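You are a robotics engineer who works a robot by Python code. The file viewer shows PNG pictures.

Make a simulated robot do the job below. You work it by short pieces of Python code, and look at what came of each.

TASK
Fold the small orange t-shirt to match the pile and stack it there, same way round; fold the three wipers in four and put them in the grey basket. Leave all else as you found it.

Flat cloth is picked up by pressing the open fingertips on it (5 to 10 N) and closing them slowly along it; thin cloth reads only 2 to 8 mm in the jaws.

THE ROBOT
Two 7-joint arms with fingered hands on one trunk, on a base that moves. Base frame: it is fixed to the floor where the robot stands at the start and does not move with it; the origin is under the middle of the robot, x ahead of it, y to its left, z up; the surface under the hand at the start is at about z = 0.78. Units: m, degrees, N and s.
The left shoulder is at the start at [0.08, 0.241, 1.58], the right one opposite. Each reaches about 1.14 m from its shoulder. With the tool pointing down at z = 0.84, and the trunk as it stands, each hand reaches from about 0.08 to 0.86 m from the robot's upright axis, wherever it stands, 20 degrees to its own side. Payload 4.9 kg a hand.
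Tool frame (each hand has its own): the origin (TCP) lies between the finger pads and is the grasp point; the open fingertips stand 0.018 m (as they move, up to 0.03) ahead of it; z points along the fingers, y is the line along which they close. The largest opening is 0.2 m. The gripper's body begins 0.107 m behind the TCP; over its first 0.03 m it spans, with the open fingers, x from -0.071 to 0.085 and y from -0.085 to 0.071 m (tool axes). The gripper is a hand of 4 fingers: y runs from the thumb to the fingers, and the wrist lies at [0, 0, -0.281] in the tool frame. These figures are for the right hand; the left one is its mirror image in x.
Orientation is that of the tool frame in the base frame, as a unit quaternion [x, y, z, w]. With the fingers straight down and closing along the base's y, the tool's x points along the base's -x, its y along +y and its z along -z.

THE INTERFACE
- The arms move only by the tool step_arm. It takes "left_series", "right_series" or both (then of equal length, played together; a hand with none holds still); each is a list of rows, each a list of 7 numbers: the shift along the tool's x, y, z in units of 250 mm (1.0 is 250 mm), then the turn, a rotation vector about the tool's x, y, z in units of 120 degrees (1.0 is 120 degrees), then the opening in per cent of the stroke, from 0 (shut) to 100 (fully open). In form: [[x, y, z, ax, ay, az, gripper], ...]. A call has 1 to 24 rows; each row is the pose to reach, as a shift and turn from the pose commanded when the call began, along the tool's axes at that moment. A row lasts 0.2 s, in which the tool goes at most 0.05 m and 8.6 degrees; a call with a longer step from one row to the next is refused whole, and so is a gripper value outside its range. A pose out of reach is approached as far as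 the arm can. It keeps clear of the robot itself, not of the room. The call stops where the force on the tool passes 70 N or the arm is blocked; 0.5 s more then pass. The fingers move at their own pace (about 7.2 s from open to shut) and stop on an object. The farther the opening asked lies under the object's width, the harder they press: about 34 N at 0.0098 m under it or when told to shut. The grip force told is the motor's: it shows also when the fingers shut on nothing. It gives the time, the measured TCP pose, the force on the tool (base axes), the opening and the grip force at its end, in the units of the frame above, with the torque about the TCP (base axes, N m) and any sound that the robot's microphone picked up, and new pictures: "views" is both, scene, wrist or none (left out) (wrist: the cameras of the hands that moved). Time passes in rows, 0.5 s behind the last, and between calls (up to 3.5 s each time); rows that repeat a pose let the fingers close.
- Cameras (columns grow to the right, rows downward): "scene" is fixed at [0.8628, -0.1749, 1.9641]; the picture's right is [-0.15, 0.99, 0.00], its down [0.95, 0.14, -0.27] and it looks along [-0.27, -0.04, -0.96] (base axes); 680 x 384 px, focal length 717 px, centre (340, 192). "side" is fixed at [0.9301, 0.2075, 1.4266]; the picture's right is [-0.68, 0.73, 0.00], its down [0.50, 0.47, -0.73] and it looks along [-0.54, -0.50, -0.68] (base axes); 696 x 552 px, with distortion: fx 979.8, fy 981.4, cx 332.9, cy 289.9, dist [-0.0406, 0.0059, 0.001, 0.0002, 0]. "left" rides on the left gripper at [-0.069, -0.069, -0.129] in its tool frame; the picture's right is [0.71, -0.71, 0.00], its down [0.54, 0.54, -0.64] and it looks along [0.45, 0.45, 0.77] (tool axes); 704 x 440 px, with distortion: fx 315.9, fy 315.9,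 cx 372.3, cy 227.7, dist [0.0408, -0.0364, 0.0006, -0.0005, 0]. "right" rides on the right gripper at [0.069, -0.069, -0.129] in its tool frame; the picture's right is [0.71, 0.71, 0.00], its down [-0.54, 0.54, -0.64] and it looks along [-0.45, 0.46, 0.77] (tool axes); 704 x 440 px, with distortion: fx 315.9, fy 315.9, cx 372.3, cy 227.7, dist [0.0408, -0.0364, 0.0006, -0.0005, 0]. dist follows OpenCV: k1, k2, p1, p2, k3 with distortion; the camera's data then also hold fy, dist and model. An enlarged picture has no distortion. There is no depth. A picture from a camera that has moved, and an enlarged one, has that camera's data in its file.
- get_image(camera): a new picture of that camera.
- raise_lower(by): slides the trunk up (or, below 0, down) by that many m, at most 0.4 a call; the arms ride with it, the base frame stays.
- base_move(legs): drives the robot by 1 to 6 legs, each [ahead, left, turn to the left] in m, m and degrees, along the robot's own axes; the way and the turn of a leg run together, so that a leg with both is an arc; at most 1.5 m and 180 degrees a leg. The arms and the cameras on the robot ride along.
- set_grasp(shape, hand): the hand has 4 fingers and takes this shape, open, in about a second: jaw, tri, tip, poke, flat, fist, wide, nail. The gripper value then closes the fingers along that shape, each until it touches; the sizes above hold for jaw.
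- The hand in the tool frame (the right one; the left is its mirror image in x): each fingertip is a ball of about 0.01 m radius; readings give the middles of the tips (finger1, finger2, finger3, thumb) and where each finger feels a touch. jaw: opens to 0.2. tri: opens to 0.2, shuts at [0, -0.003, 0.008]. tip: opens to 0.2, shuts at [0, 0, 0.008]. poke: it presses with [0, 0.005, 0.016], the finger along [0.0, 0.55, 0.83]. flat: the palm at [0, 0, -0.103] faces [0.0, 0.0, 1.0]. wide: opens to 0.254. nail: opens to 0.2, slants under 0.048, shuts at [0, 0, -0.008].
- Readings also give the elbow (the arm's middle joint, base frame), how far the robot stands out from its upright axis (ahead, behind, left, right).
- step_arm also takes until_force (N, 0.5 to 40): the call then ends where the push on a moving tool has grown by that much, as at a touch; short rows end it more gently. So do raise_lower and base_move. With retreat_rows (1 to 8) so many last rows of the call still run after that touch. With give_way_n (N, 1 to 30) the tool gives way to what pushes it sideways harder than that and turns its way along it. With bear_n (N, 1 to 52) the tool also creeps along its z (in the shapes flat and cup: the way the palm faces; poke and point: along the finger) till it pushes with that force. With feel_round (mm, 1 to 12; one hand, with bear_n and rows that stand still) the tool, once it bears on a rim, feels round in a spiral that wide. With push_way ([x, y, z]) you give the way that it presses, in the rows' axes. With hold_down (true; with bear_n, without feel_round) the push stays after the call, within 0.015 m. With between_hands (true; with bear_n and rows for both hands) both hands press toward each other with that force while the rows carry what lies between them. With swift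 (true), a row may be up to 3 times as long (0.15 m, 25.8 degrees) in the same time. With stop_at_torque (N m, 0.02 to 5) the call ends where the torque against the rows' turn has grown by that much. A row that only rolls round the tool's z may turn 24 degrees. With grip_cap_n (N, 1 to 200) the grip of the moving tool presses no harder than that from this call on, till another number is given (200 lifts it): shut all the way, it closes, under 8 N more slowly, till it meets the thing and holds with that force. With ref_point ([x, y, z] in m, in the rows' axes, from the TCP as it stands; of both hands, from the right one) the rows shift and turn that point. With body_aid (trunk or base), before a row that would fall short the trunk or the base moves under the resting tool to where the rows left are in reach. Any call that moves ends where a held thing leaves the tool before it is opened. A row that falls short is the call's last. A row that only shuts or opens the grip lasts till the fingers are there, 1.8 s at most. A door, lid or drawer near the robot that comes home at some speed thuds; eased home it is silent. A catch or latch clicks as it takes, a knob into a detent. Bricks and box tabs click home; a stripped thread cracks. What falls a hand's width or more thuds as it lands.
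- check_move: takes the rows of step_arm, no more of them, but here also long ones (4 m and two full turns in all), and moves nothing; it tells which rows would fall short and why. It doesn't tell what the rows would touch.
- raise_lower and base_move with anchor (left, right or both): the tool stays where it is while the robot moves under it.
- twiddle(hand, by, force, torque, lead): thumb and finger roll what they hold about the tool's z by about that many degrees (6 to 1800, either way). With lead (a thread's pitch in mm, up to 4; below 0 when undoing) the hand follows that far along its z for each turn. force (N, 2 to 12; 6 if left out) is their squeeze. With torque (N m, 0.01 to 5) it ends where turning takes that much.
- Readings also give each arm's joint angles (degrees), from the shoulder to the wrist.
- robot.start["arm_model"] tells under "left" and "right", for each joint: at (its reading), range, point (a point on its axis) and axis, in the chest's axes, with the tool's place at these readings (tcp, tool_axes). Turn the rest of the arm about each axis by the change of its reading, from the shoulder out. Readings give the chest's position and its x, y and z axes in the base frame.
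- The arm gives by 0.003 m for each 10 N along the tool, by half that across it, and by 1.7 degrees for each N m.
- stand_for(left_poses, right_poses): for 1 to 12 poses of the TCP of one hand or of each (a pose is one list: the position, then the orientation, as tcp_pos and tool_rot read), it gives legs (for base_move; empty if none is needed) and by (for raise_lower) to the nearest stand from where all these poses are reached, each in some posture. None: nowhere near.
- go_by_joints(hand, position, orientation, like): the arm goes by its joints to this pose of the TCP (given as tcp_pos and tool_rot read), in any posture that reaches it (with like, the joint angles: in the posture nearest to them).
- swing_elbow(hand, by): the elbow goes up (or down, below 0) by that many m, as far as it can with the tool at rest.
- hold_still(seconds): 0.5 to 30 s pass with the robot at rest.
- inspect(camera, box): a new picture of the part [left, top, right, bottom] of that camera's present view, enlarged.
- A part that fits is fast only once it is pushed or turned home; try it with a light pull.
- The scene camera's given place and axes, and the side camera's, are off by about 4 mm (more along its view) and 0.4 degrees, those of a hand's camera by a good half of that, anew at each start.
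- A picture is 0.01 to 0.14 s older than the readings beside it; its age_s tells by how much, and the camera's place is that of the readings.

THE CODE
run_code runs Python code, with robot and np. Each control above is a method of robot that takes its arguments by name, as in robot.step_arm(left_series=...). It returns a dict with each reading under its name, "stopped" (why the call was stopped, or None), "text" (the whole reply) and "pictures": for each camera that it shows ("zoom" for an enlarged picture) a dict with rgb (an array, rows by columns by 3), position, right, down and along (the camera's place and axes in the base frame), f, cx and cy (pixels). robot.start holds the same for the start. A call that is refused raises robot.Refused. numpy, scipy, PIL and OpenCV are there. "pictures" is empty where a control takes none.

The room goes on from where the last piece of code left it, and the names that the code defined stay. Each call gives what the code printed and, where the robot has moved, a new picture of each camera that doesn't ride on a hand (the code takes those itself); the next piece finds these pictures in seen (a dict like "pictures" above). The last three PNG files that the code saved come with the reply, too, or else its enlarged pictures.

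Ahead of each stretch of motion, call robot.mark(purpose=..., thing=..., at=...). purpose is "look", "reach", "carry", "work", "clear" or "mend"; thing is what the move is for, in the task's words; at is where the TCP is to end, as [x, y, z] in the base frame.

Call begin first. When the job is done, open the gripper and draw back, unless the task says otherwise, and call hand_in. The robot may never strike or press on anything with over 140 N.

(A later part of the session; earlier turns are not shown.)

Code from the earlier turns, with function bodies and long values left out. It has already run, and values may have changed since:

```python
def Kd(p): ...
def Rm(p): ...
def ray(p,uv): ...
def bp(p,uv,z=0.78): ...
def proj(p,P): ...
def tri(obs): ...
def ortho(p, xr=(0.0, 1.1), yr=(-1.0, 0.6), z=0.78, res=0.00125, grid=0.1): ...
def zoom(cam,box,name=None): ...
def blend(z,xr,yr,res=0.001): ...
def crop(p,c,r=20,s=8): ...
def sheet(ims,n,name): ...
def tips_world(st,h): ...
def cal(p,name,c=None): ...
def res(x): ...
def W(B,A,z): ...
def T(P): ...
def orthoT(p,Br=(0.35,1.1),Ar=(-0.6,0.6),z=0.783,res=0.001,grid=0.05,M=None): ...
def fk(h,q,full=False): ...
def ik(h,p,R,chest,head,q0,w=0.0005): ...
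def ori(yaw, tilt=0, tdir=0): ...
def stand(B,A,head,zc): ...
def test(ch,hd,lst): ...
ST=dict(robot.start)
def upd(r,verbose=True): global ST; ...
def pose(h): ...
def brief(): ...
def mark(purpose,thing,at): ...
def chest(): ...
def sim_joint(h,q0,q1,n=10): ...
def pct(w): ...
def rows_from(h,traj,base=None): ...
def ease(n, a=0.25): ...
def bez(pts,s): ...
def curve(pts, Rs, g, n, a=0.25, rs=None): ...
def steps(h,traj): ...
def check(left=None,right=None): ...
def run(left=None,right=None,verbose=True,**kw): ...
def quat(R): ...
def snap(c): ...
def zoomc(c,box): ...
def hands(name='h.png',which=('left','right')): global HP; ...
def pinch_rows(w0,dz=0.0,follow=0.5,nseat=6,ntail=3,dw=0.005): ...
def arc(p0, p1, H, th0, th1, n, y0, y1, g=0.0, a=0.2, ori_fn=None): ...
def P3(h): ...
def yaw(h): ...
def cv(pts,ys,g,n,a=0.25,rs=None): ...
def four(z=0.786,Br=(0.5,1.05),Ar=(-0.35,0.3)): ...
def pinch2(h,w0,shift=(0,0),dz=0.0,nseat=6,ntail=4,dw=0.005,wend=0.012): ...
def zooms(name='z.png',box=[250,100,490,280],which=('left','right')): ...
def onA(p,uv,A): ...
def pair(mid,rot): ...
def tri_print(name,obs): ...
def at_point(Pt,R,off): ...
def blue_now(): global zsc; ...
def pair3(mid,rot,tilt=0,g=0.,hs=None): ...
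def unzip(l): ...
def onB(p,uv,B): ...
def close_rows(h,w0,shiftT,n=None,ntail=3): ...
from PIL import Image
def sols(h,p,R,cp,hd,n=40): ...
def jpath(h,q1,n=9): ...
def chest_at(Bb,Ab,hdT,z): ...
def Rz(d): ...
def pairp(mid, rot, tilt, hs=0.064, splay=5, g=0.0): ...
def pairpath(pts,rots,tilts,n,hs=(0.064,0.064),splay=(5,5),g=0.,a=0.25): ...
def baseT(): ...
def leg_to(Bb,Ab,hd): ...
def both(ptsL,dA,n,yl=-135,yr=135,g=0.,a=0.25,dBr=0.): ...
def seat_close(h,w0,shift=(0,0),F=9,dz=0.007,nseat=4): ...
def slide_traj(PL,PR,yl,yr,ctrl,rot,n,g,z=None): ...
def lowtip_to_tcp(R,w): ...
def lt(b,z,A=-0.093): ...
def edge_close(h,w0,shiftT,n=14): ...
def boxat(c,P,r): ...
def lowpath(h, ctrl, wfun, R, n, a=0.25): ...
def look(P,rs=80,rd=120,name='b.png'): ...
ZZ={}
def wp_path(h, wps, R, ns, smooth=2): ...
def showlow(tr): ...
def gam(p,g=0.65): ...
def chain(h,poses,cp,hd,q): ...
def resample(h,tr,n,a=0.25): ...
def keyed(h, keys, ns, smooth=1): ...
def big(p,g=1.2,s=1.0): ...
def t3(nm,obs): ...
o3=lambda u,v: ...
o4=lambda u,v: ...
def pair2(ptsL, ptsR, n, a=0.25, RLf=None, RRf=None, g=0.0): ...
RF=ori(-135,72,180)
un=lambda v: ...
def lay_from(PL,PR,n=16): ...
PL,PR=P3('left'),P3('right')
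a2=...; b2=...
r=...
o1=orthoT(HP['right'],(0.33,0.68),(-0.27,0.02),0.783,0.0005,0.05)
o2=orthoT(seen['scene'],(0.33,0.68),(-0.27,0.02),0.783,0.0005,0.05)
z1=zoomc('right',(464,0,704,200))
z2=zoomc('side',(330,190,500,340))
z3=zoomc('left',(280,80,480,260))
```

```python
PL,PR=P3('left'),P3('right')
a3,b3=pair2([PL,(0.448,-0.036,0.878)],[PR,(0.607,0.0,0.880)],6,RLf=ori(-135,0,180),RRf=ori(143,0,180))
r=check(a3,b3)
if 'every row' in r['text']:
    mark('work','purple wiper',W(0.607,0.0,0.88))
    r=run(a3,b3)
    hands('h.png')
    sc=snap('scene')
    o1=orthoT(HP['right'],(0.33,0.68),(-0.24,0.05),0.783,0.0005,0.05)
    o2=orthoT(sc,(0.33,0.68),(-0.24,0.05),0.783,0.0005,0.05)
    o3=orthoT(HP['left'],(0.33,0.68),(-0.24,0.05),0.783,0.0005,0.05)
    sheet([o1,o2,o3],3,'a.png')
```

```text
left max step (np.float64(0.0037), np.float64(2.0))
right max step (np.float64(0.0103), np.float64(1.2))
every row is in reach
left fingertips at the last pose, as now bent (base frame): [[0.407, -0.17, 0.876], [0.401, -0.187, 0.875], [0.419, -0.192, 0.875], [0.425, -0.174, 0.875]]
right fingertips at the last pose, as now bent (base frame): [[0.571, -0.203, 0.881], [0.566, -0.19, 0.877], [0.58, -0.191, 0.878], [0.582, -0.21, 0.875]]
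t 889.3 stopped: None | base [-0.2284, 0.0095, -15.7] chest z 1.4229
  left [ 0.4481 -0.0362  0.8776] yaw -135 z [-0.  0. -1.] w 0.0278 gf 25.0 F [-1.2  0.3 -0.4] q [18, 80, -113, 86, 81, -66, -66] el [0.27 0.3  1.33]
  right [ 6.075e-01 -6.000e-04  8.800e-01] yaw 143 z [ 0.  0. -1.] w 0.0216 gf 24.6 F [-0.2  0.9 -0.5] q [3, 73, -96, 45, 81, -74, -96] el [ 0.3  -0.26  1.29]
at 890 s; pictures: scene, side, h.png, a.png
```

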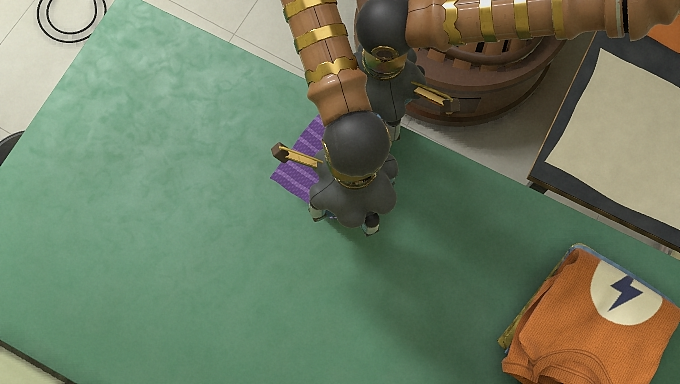

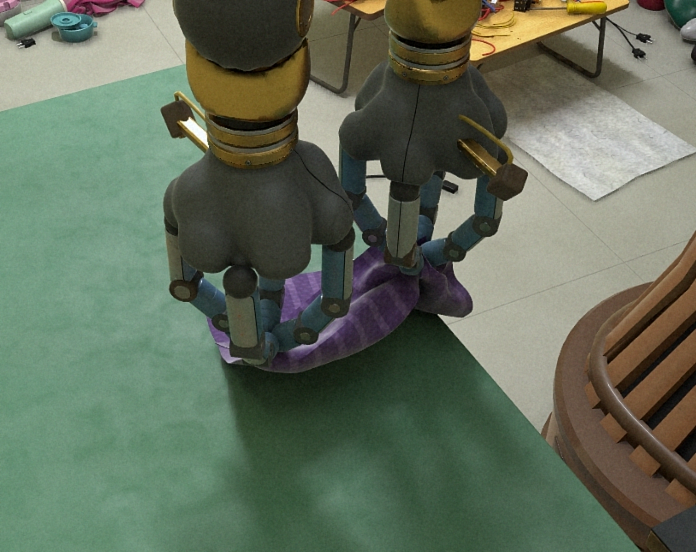

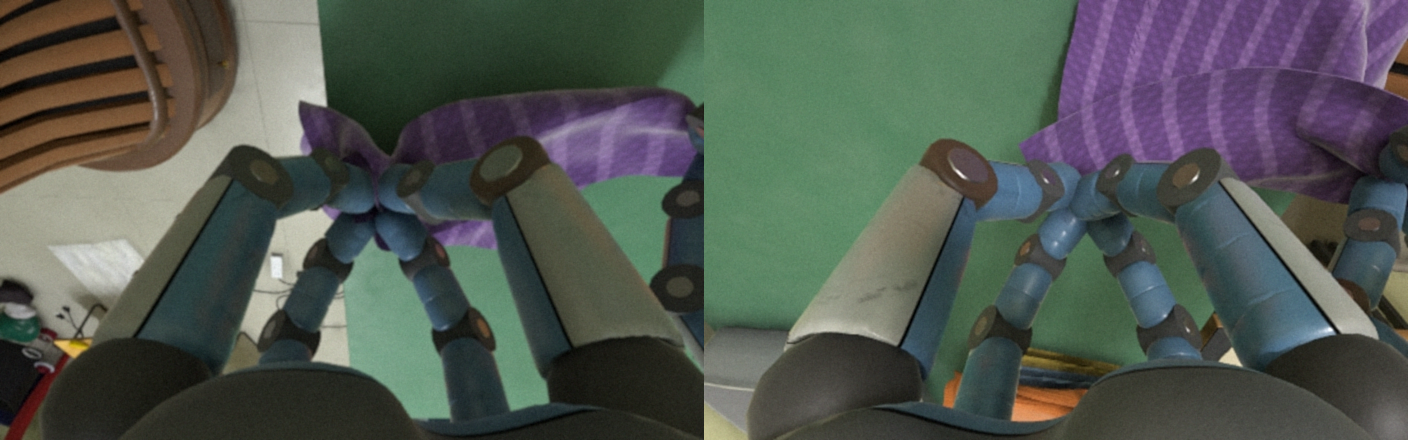

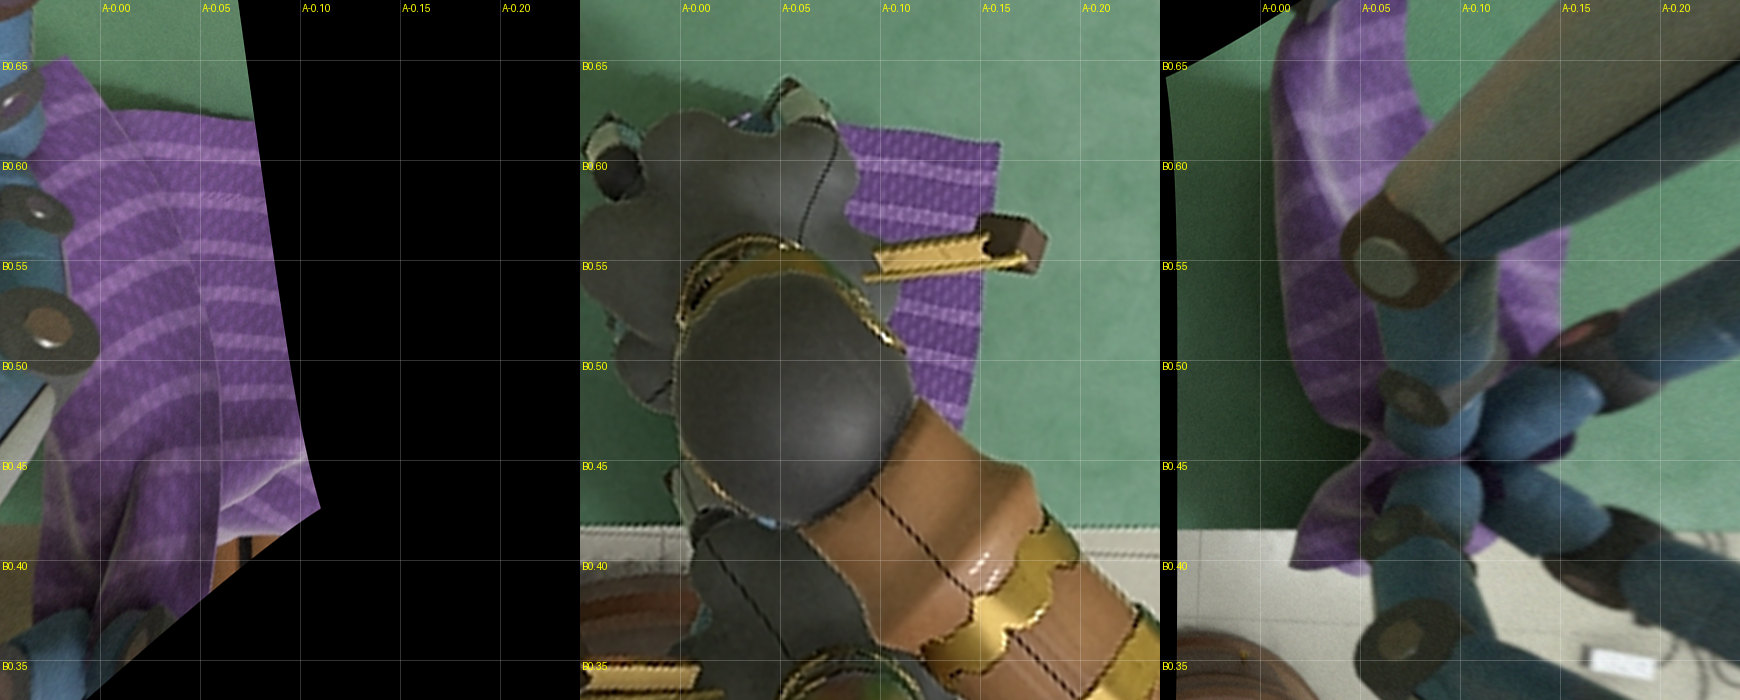

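```python
PL,PR=P3('left'),P3('right')
a4,b4=pair2([PL,(0.446,-0.06,0.874),(0.441,-0.078,0.856)],[PR,(0.602,-0.055,0.884),(0.596,-0.092,0.864)],8,RLf=ori(-139,0,180),RRf=ori(134,0,180))
r=check(a4,b4)
if 'every row' in r['text']:
    mark('work','purple wiper',W(0.586,-0.128,0.805))
    r=run(a4,b4)
    hands('h.png')
    sc=snap('scene')
    o1=orthoT(HP['right'],(0.33,0.68),(-0.24,0.05),0.783,0.0005,0.05)
    o2=orthoT(sc,(0.33,0.68),(-0.24,0.05),0.783,0.0005,0.05)
    o3=orthoT(HP['left'],(0.33,0.68),(-0.24,0.05),0.783,0.0005,0.05)
    sheet([o1,o2,o3],3,'a.png')
    z1=zoomc('right',(464,0,704,200)); z2=zoomc('side',(230,200,500,400))
    sheet([gam(z1,0.7),gam(z2,0.6)],2,'c.png')
```

```text
left max step (np.float64(0.0077), np.float64(0.6))
right max step (np.float64(0.0147), np.float64(1.4))
every row is in reach
left fingertips at the last pose, as now bent (base frame): [[0.387, -0.207, 0.854], [0.38, -0.224, 0.853], [0.398, -0.229, 0.853], [0.405, -0.212, 0.853]]
right fingertips at the last pose, as now bent (base frame): [[0.53, -0.285, 0.865], [0.527, -0.272, 0.861], [0.541, -0.275, 0.862], [0.539, -0.294, 0.859]]
t 891.6 stopped: None | base [-0.2284, 0.0095, -15.6] chest z 1.4215
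  left [ 0.4416 -0.0787  0.8563] yaw -139 z [ 0.  0. -1.] w 0.0278 gf 25.2 F [0.7 1.3 0.6] q [12, 79, -114, 83, 80, -66, -67] el [0.28 0.26 1.32]
  right [ 0.5958 -0.092   0.8645] yaw 134 z [-0. -0. -1.] w 0.0216 gf 25.4 F [ 0.4 -0.4 -0.3] q [16, 72, -99, 58, 78, -73, -86] el [ 0.3  -0.36  1.28]
at 892 s; pictures: scene, side, h.png, a.png, c.png
```

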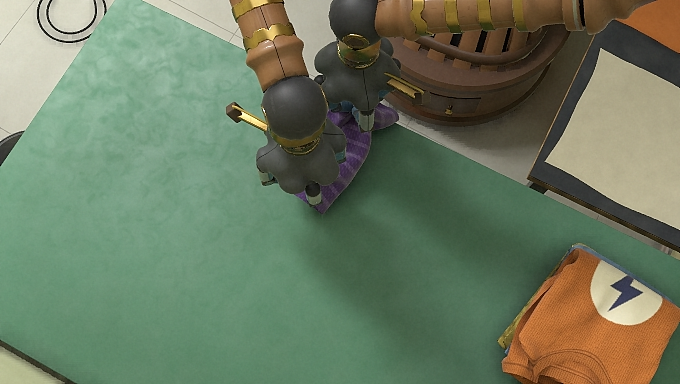

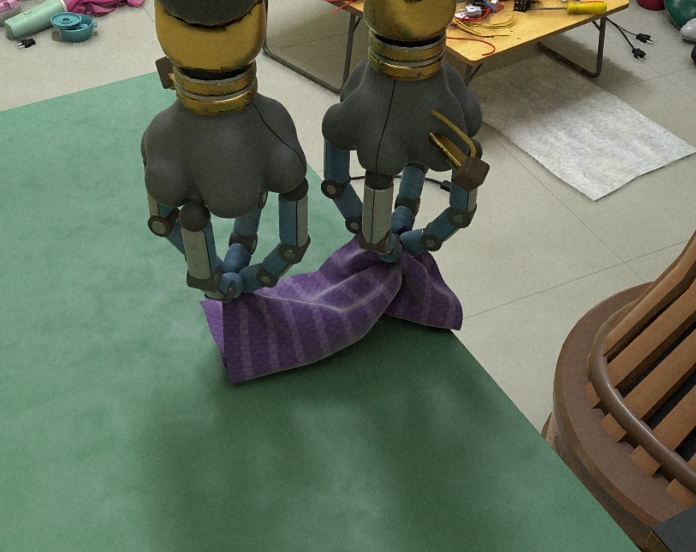

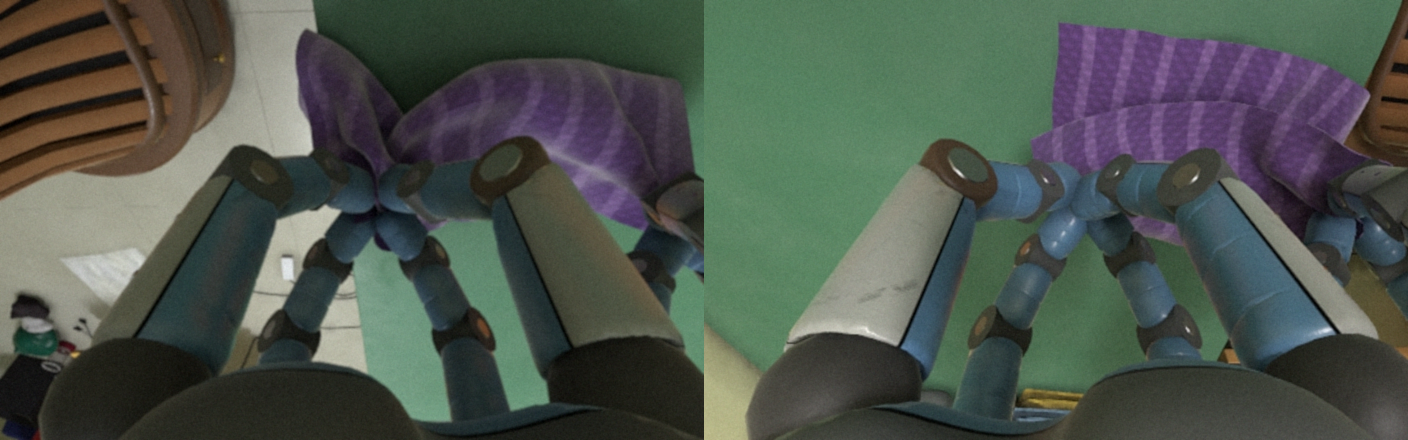

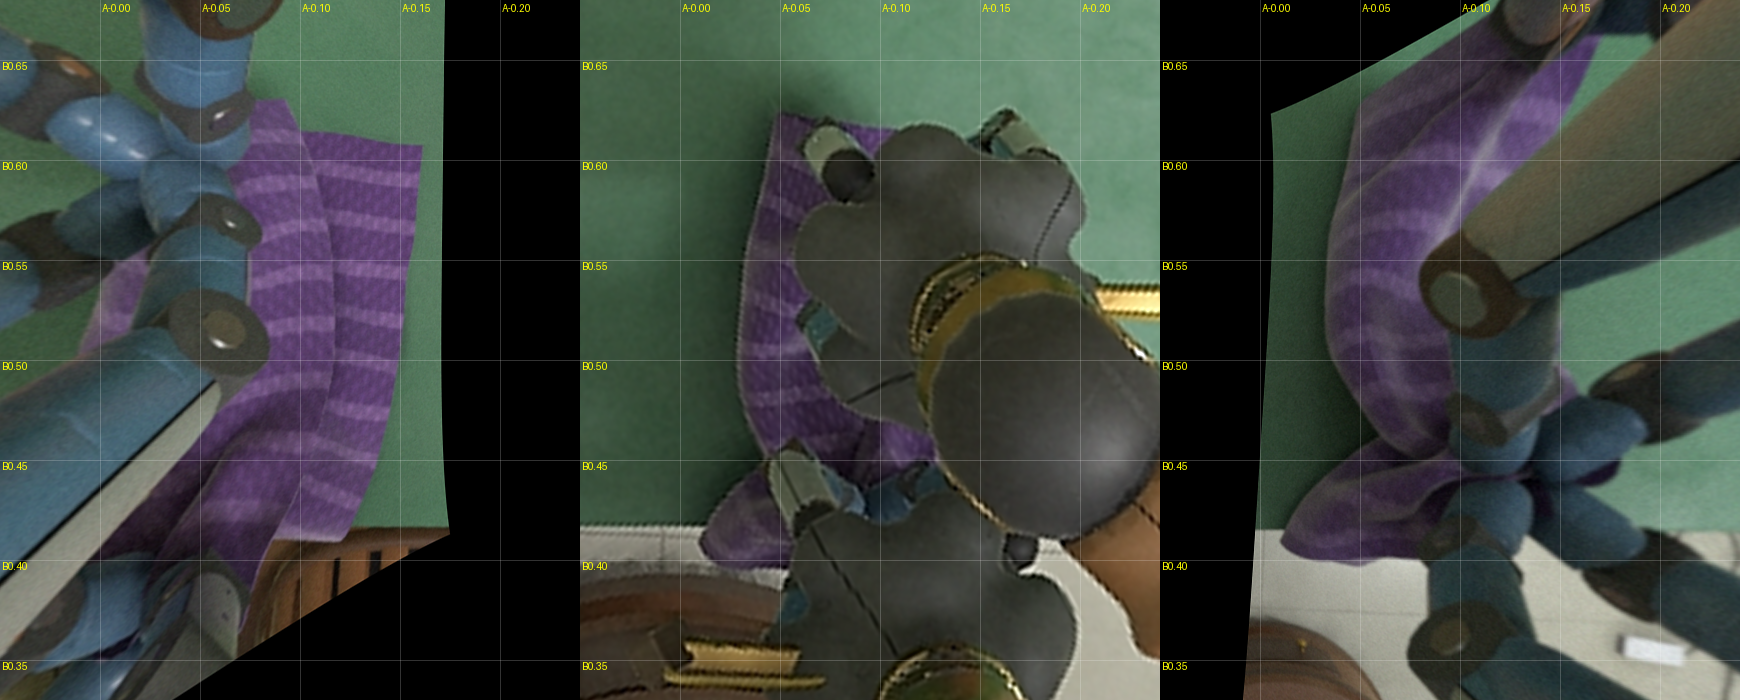

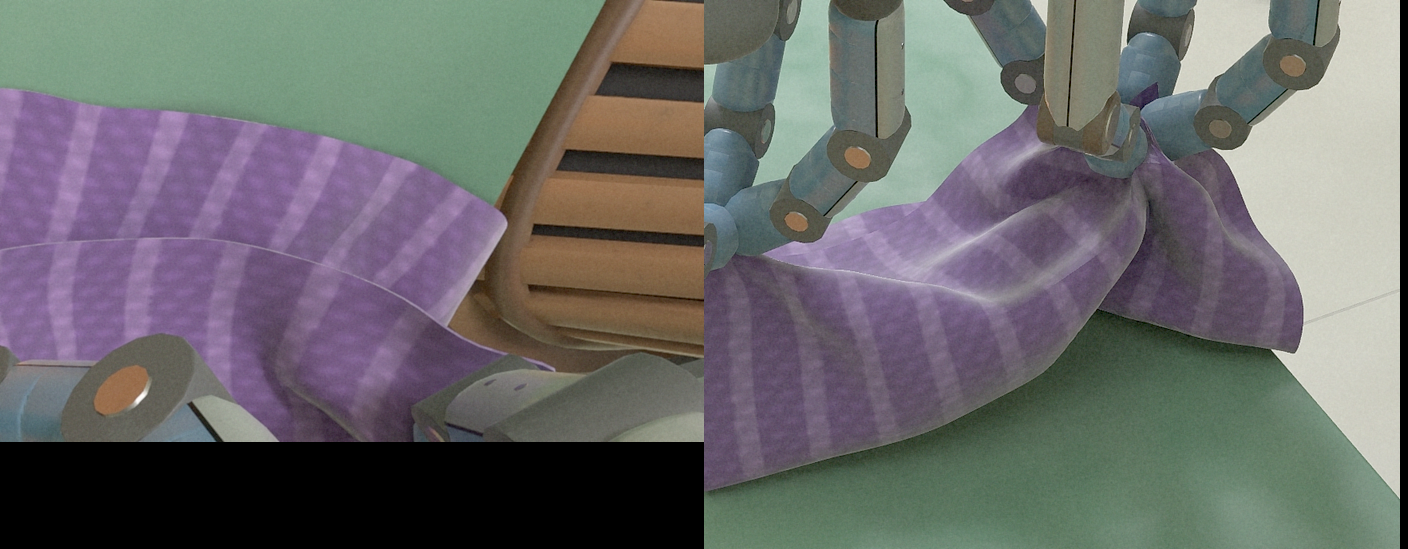

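```python
for w in (0.016,0.025,0.04,0.05,0.06,0.08,0.10): print(w,np.round(lowtip_to_tcp(ori(-135,0,180),w),4))
print(ST['text'][:1500] if 'text' in ST else ST.keys())
```

```text
0.016 [ 0.     -0.0127 -0.008 ]
0.025 [ 0.     -0.0159 -0.008 ]
0.04 [ 0.     -0.0212 -0.008 ]
0.05 [ 0.     -0.0247 -0.008 ]
0.06 [ 0.     -0.0283 -0.008 ]
0.08 [ 0.     -0.0354 -0.008 ]
0.1 [ 0.     -0.0424 -0.008 ]
time: 891.6
left_tcp_pos: [0.3919, -0.2182, 0.8563]
left_tool_rot: [0.831, -0.556, 0.001, -0.001]
left_wrist_force: [1.1, 1.0, 0.6]
left_wrist_torque: [-0.16, 0.35, 0.26]
left_gripper_width: 0.0278
left_gripper_force: 25.2
left_shape: jaw
left_fingertips: [[-0.0117, -0.0006, 0.0019], [0.0009, 0.0127, 0.0027], [0.0131, -0.001, 0.0037], [0.0, -0.0141, 0.0033]]
left_joint angles: [12.5, 78.7, -113.7, 82.9, 80.2, -65.5, -67.0]
left_elbow: [0.346, 0.157, 1.318]
right_tcp_pos: [0.5334, -0.281, 0.8645]
right_tool_rot: [-0.219, 0.976, -0.001, -0.001]
right_wrist_force: [0.2, -0.5, -0.3]
right_wrist_torque: [0.03, 0.39, 0.05]
right_gripper_width: 0.0216
right_gripper_force: 25.4
right_shape: jaw
right_fingertips: [[0.0053, -0.0025, -0.0013], [0.0027, 0.0113, 0.003], [-0.009, 0.0028, 0.0016], [-0.0004, -0.0137, 0.0051]]
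right_joint angles: [16.3, 71.9, -98.8, 58.0, 78.4, -73.2, -86.0]
right_elbow: [0.164, -0.435, 1.277]
left joints allow a turn about the tool's z of: [100.0, -270.0]
right joints allow a turn about the tool's z of: [260.0, -80.0]
trunk travel left (down, up): [-0.44, 0.4]
robot x, y, heading: [-0.2284, 0.0095, -15.6]
stands out: [0.88, 0.3, 0.38, 0.4]
chest position: [-0.2205, 0.0051, 1.4215]
chest axes: [[0.9629, -0.2697, -0.0059], [0.2697, 0.9629, 0.0003], [0.0056, -0.0019, 1.0]]
at 892 s; pictures: none, as the robot has not moved
```

```python
PL,PR=P3('left'),P3('right')
RLe=ori(-143,0,180); RRe=ori(130,0,180)
a5,b5=pair2([PL,(0.432,-0.088,0.84),(0.425,-0.091,0.804)],[PR,(0.586,-0.125,0.846),(0.583,-0.131,0.802)],7,RLf=RLe,RRf=RRe)
ws=[0.030,0.036,0.042,0.048,0.054,0.060,0.064]
zl=[0.804,0.8045,0.805,0.805,0.806,0.807,0.809]
for w,z in zip(ws,zl):
    a5.append((W(0.425,-0.091,z),RLe,pct(w+0.006))); b5.append((W(0.583,-0.131,z-0.001),RRe,pct(w)))
for k,(dz,db) in enumerate([(0.007,0.0),(0.02,0.001),(0.037,0.004),(0.054,0.008),(0.066,0.011)]):
    a5.append((W(0.425-db,-0.091,0.809+dz),RLe,pct(0.072))); b5.append((W(0.583+db*0.3,-0.131-db*2,0.808+dz),RRe,pct(0.064)))
r=check(a5,b5)
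if 'every row' in r['text']:
    mark('work','purple wiper',W(0.583,-0.131,0.802))
    r=run(a5[:7],b5[:7])
    if not r['stopped']:
        mark('clear','purple wiper',W(0.586,-0.153,0.874))
        r=run(a5[7:],b5[7:])
    hands('h.png')
    o1=orthoT(HP['right'],(0.33,0.68),(-0.24,0.05),0.785,0.0005,0.05)
    o3=orthoT(HP['left'],(0.33,0.68),(-0.24,0.05),0.785,0.0005,0.05)
    sheet([o1,o3],2,'a.png')
    z2=zoomc('side',(200,220,500,440))
    sheet([gam(z2,0.6)],1,'c.png')
```

```text
left max step (np.float64(0.0175), np.float64(0.8))
right max step (np.float64(0.0188), np.float64(0.7))
every row is in reach
left fingertips at the last pose, as now bent (base frame): [[0.358, -0.209, 0.873], [0.35, -0.225, 0.872], [0.367, -0.232, 0.872], [0.375, -0.216, 0.872]]
right fingertips at the last pose, as now bent (base frame): [[0.5, -0.339, 0.875], [0.499, -0.326, 0.871], [0.512, -0.33, 0.872], [0.509, -0.348, 0.869]]
t 893.5 stopped: None | base [-0.2284, 0.0095, -15.6] chest z 1.4227
  left [ 0.4252 -0.0911  0.8034] yaw -143 z [ 0. -0. -1.] w 0.0278 gf 24.9 F [-0.  -0.2  0.6] q [10, 75, -116, 80, 78, -62, -70] el [0.27 0.24 1.29]
  right [ 0.5829 -0.131   0.8024] yaw 130 z [-0.    0.01 -1.  ] w 0.0215 gf 24.5 F [-0.7 -0.2  2.7] q [19, 68, -101, 57, 76, -69, -84] el [ 0.28 -0.38  1.25]
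t 897.5 stopped: None | base [-0.2284, 0.0095, -15.6] chest z 1.4216
  left [ 0.4143 -0.0903  0.8747] yaw -143 z [ 0. -0. -1.] w 0.0718 gf 0.2 F [-1.6  0.2 -0.8] q [13, 80, -114, 89, 80, -66, -66] el [0.28 0.27 1.33]
  right [ 0.5857 -0.153   0.8731] yaw 130 z [ 0. -0. -1.] w 0.064 gf 0.1 F [-0.1  0.1 -1. ] q [24, 73, -101, 66, 78, -73, -82] el [ 0.29 -0.42  1.28]
at 897 s; pictures: scene, side, h.png, a.png, c.png
```

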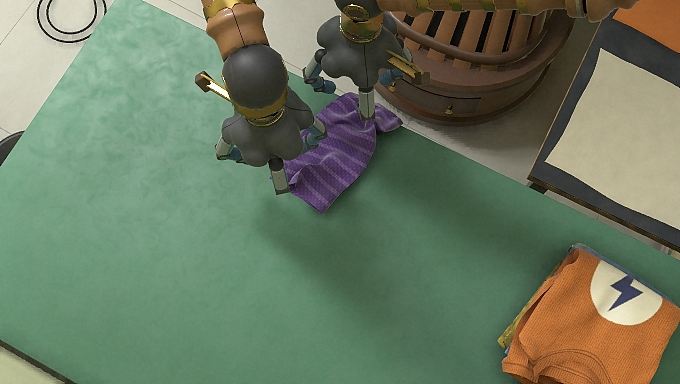

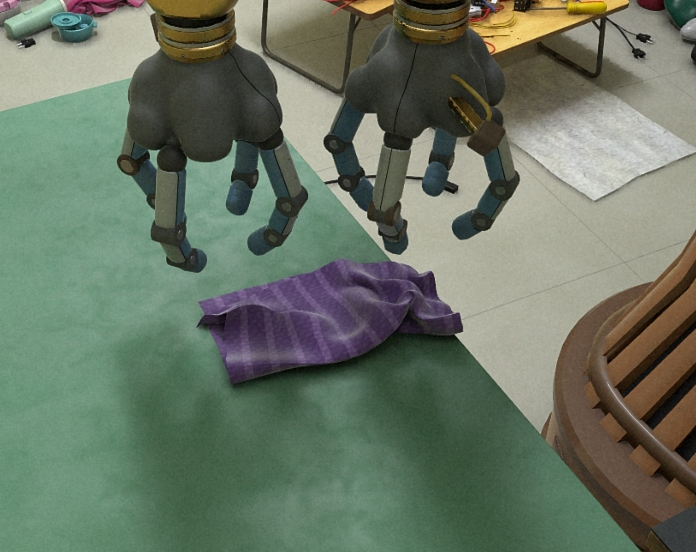

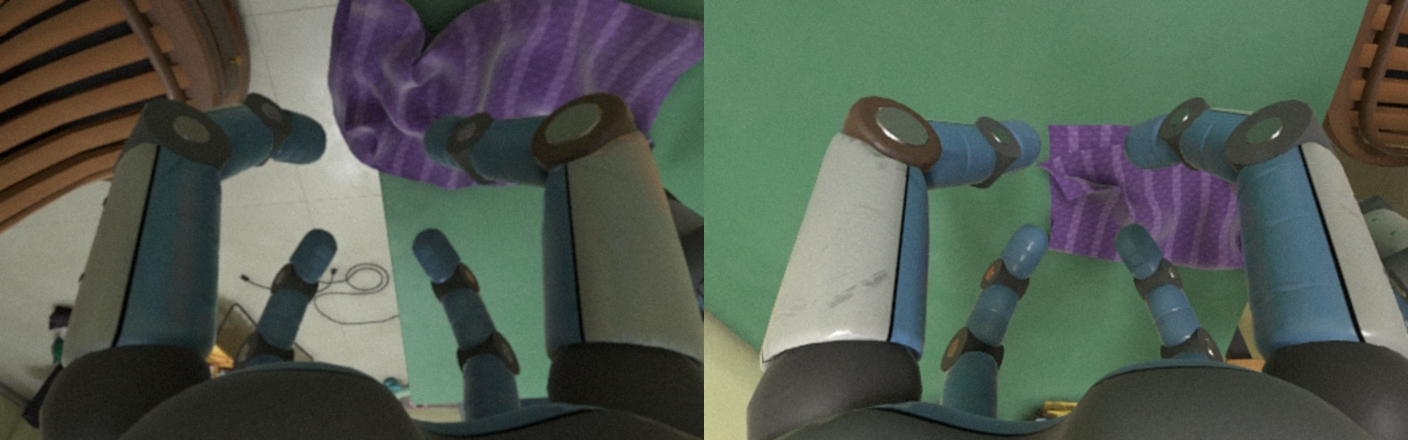

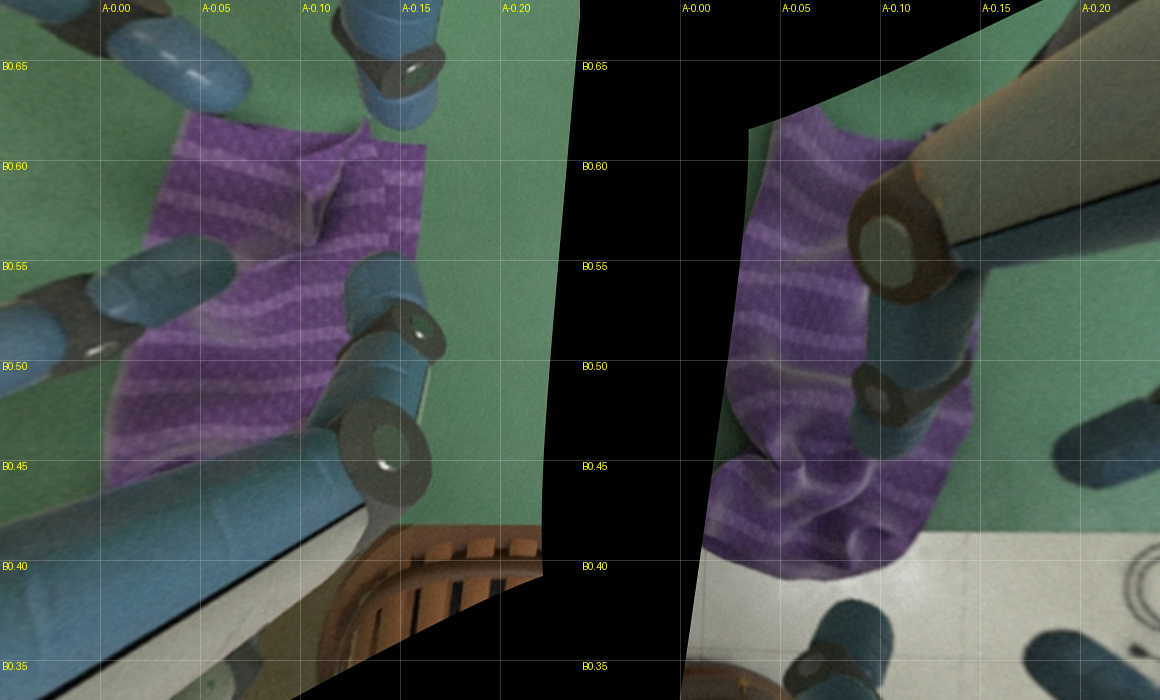

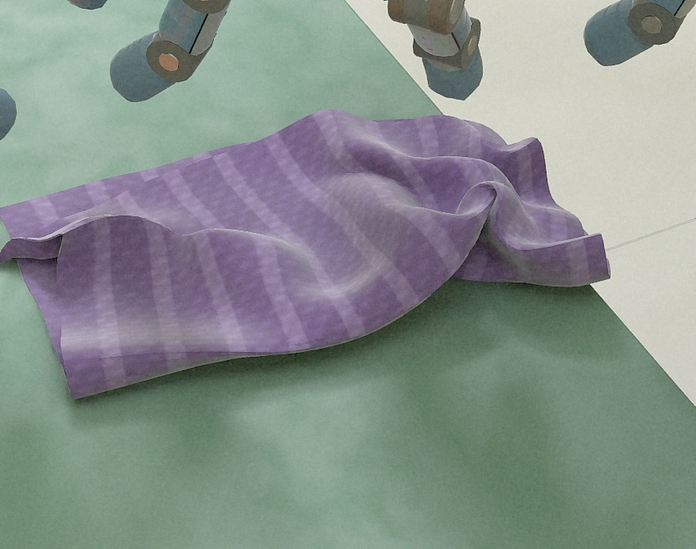

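```python
Ac=-0.064
a6=keyed('left',[(0.378,-0.078,0.868,ori(-139,24,180),0.085),(0.35,-0.067,0.825,ori(-135,52,180),0.096),(0.348,Ac,0.771,RF,0.10)],[5,5,5],2)
a6=resample('left',a6,16)
b6=cv([P3('right'),(0.57,-0.24,0.95),(0.51,-0.40,0.975)],[pose('right')[1],ori(135,0,180)],pct(0.064),16)
r=check(a6,b6)
showlow(a6[::3])
if 'every row' in r['text']:
    mark('reach','purple wiper',W(0.348,Ac,0.771))
    r=run(a6,b6)
    hands('h.png',('left',))
    look(W(0.48,-0.08,0.785),rs=90,rd=170,name='b.png')
    o2=orthoT(ZZ['scene'],(0.35,0.66),(-0.20,0.05),0.785,0.0005,0.05); o3=orthoT(ZZ['side'],(0.35,0.66),(-0.20,0.05),0.785,0.0005,0.05)
    sheet([o2,o3],2,'a.png')
```

```text
left max step (np.float64(0.0123), np.float64(6.5))
right max step (np.float64(0.0214), np.float64(0.4))
every row is in reach
left fingertips at the last pose, as now bent (base frame): [[0.316, -0.142, 0.738], [0.295, -0.203, 0.738], [0.314, -0.21, 0.8], [0.335, -0.148, 0.8]]
right fingertips at the last pose, as now bent (base frame): [[0.315, -0.561, 0.967], [0.334, -0.506, 0.967], [0.389, -0.525, 0.967], [0.37, -0.581, 0.967]]
[ 0.412 -0.09   0.874] low [ 0.379 -0.085  0.865] up [ 0.445 -0.094  0.867] 0.074
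[ 0.393 -0.083  0.871] low [ 0.361 -0.08   0.854] up [ 0.429 -0.087  0.872] 0.08
[ 0.37  -0.075  0.856] low [ 0.342 -0.073  0.829] up [ 0.407 -0.077  0.869] 0.088
[ 0.353 -0.068  0.826] low [ 0.333 -0.068  0.79 ] up [ 0.385 -0.068  0.853] 0.095
[ 0.349 -0.065  0.79 ] low [ 0.338 -0.065  0.749] up [ 0.374 -0.065  0.825] 0.099
[ 0.348 -0.064  0.771] low [ 0.342 -0.064  0.728] up [ 0.369 -0.064  0.809] 0.1
t 901.2 stopped: None | base [-0.2284, 0.0096, -15.6] chest z 1.4222
  left [ 0.3474 -0.0644  0.7719] yaw -107 z [ 0.95  0.   -0.31] w 0.0983 gf 0.1 F [-2.   2.3  0.3] q [11, 53, -140, 93, -23, -97, -4] el [0.18 0.24 1.13]
  right [ 0.5089 -0.3999  0.9755] yaw 135 z [ 0. -0. -1.] w 0.064 gf 0.1 F [-0.  -0.5 -0.2] q [56, 82, -102, 92, 81, -78, -94] el [ 0.17 -0.63  1.35]
at 901 s; pictures: scene, side, h.png, b.png, a.png
```

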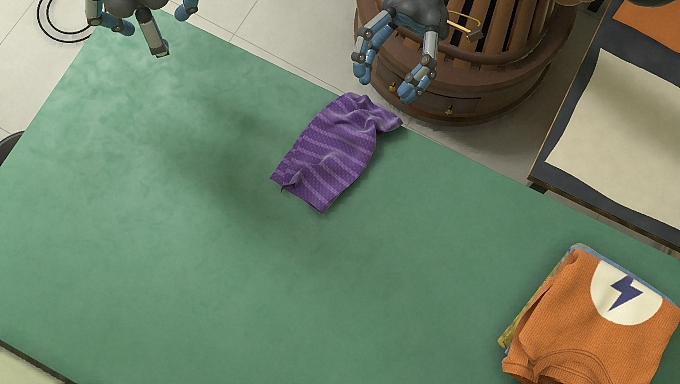

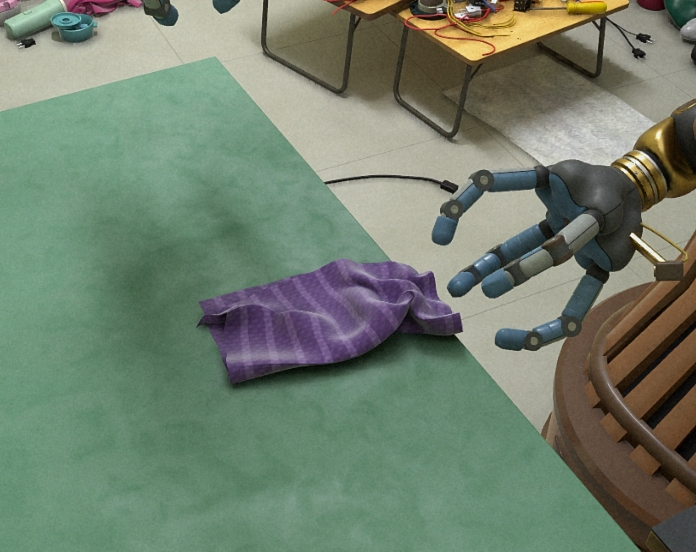

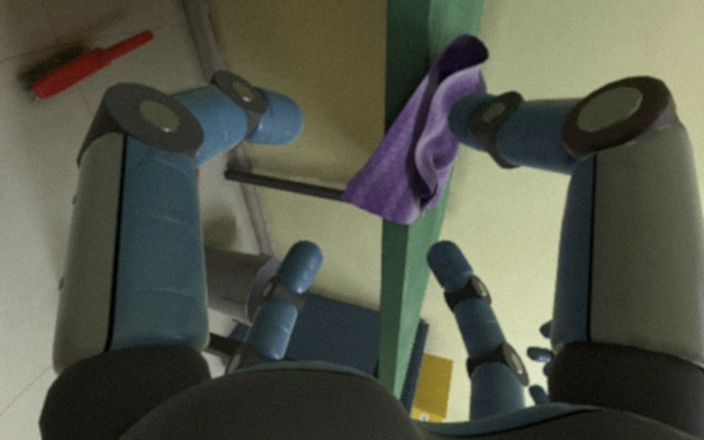

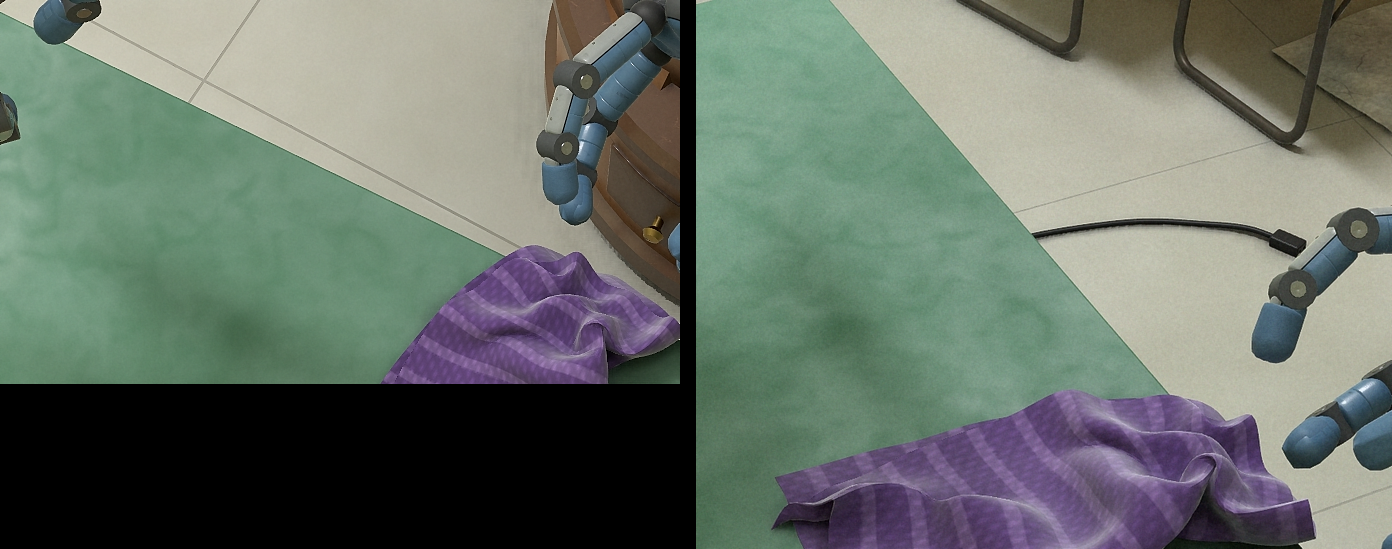

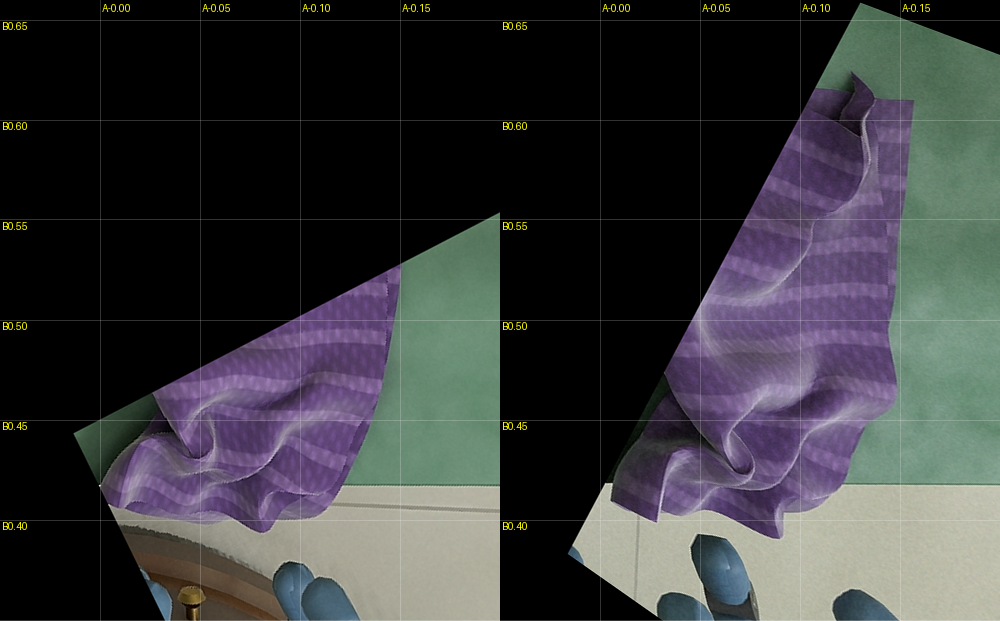

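```python
z1=zoomc('left',(300,20,540,240))
im=gam(z1,0.6); im=im.resize((im.width*2,im.height*2),Image.LANCZOS); im.save('c.png'); print(z1['rgb'].shape)
look((0.42,-0.07,0.785),rs=55,rd=90,name='b.png')
print(T(HP['left']['position']))
for uv in [(345,197),(410,222),(417,147),(437,205),(468,36),(480,65)]:
    print(uv,[onB(HP['left'],uv,B).round(3).tolist() for B in (0.39,0.40,0.41)])
```

```text
(442, 704, 3)
[0.22552335 0.0311163  0.81139514]
(345, 197) [[0.39, -0.092, 0.738], [0.4, -0.1, 0.733], [0.41, -0.107, 0.729]]
(410, 222) [[0.39, -0.103, 0.784], [0.4, -0.111, 0.782], [0.41, -0.119, 0.781]]
(417, 147) [[0.39, -0.049, 0.784], [0.4, -0.053, 0.782], [0.41, -0.058, 0.78]]
(437, 205) [[0.39, -0.085, 0.8], [0.4, -0.092, 0.799], [0.41, -0.099, 0.798]]
(468, 36) [[0.39, 0.006, 0.801], [0.4, 0.004, 0.8], [0.41, 0.003, 0.8]]
(480, 65) [[0.39, -0.005, 0.808], [0.4, -0.007, 0.808], [0.41, -0.01, 0.808]]
at 901 s; pictures: c.png, b.png
```

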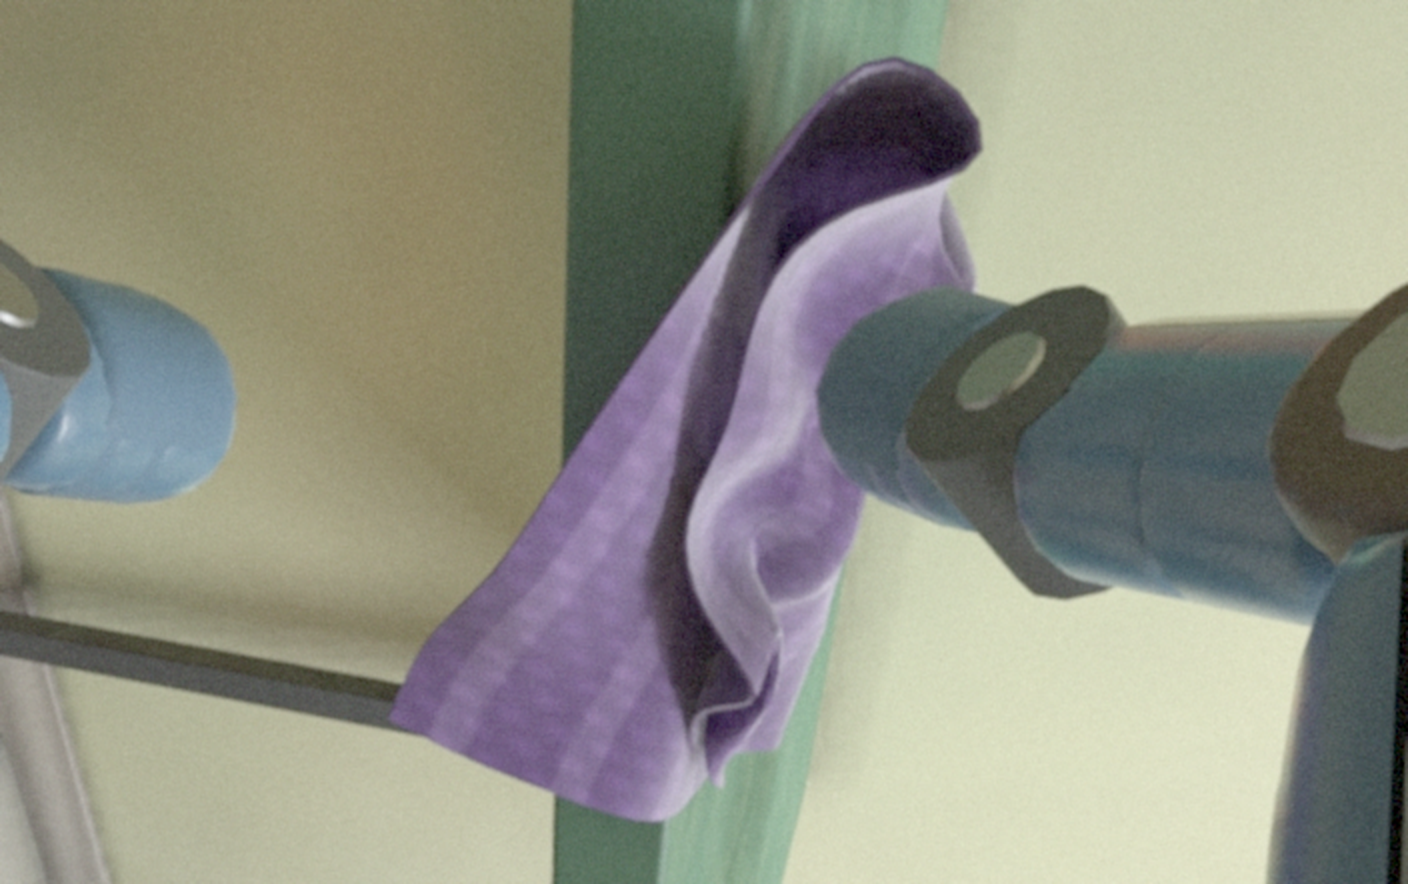

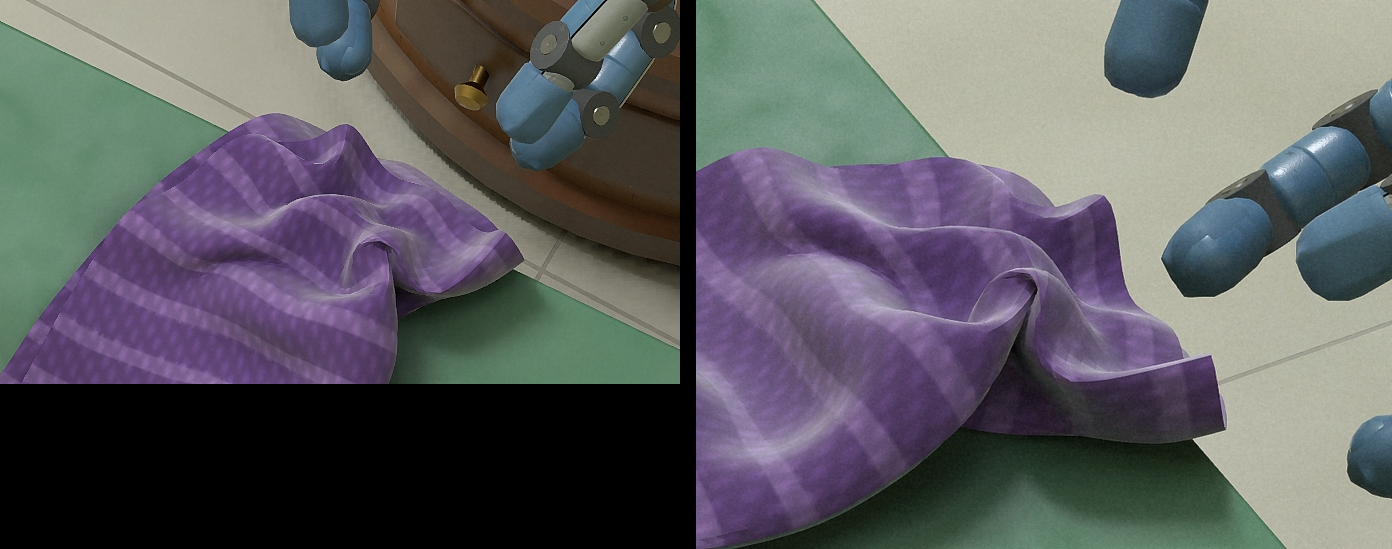

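```python
S_,D_=ZZ['scene'],ZZ['side']
t3('dart peak',[(S_,(375,241)),(D_,(1020-696,268))])
t3('ripple',[(S_,(347,125)),(D_,(1103-696,196))])
t3('fold top',[(S_,(503,232)),(D_,(1211-696,355))])
t3('fold bot',[(S_,(524,258)),(D_,(1225-696,428))])
t3('ridge',[(S_,(320,196)),(D_,(960-696,229))])
t3('top corner',[(S_,(252,136)),(D_,(975-696,168))])
t3('bump free edge',[(S_,(130,212)),(D_,(760-696,149))])
ims=[orthoT(S_,(0.37,0.52),(-0.16,0.02),z,0.00025,0.02) for z in (0.79,)]+[orthoT(D_,(0.37,0.52),(-0.16,0.02),0.79,0.00025,0.02)]
sheet(ims,2,'a.png')
for w in (0.14,0.12,0.10,0.085,0.07,0.055,0.04,0.016):
    lo=lowtip_to_tcp(RF,w); zt=T(RF[:,2])*0.008; print(w,'low',lo.round(4),'up-low',(-2*lo+2*zt).round(4),'half',round((w/2+0.01)*0.7071,4))
```

```text
dart peak [ 0.444 -0.046  0.818] [[0.3, -0.4], [-0.7, 0.3]]
ripple [ 0.398 -0.08   0.795] [[0.7, -0.8], [-1.5, 0.5]]
fold top [ 0.416 -0.007  0.81 ] [[1.0, -1.0], [-2.2, 0.7]]
fold bot [0.416 0.003 0.795] [[-0.0, 0.0], [0.1, -0.0]]
ridge [ 0.438 -0.075  0.807] [[-7.7, 8.9], [16.7, -6.4]]
top corner [ 0.416 -0.111  0.788] [[0.2, -0.2], [-0.4, 0.2]]
bump free edge [ 0.466 -0.136  0.795] [[2.1, -2.5], [-4.5, 1.7]]
0.14 low [-0.0099 -0.     -0.0563] up-low [0.035  0.     0.1076] half 0.0566
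0.12 low [-0.0077 -0.     -0.0495] up-low [0.0306 0.     0.0941] half 0.0495
0.1 low [-0.0055 -0.     -0.0428] up-low [0.0262 0.     0.0807] half 0.0424
0.085 low [-0.0039 -0.     -0.0378] up-low [0.0229 0.     0.0706] half 0.0371
0.07 low [-0.0022 -0.     -0.0327] up-low [0.0197 0.     0.0605] half 0.0318
0.055 low [-0.0006 -0.     -0.0277] up-low [0.0164 0.     0.0504] half 0.0265
0.04 low [ 0.0011 -0.     -0.0226] up-low [0.0131 0.     0.0403] half 0.0212
0.016 low [ 0.0037 -0.     -0.0146] up-low [0.0079 0.     0.0242] half 0.0127
at 901 s; pictures: a.png
```

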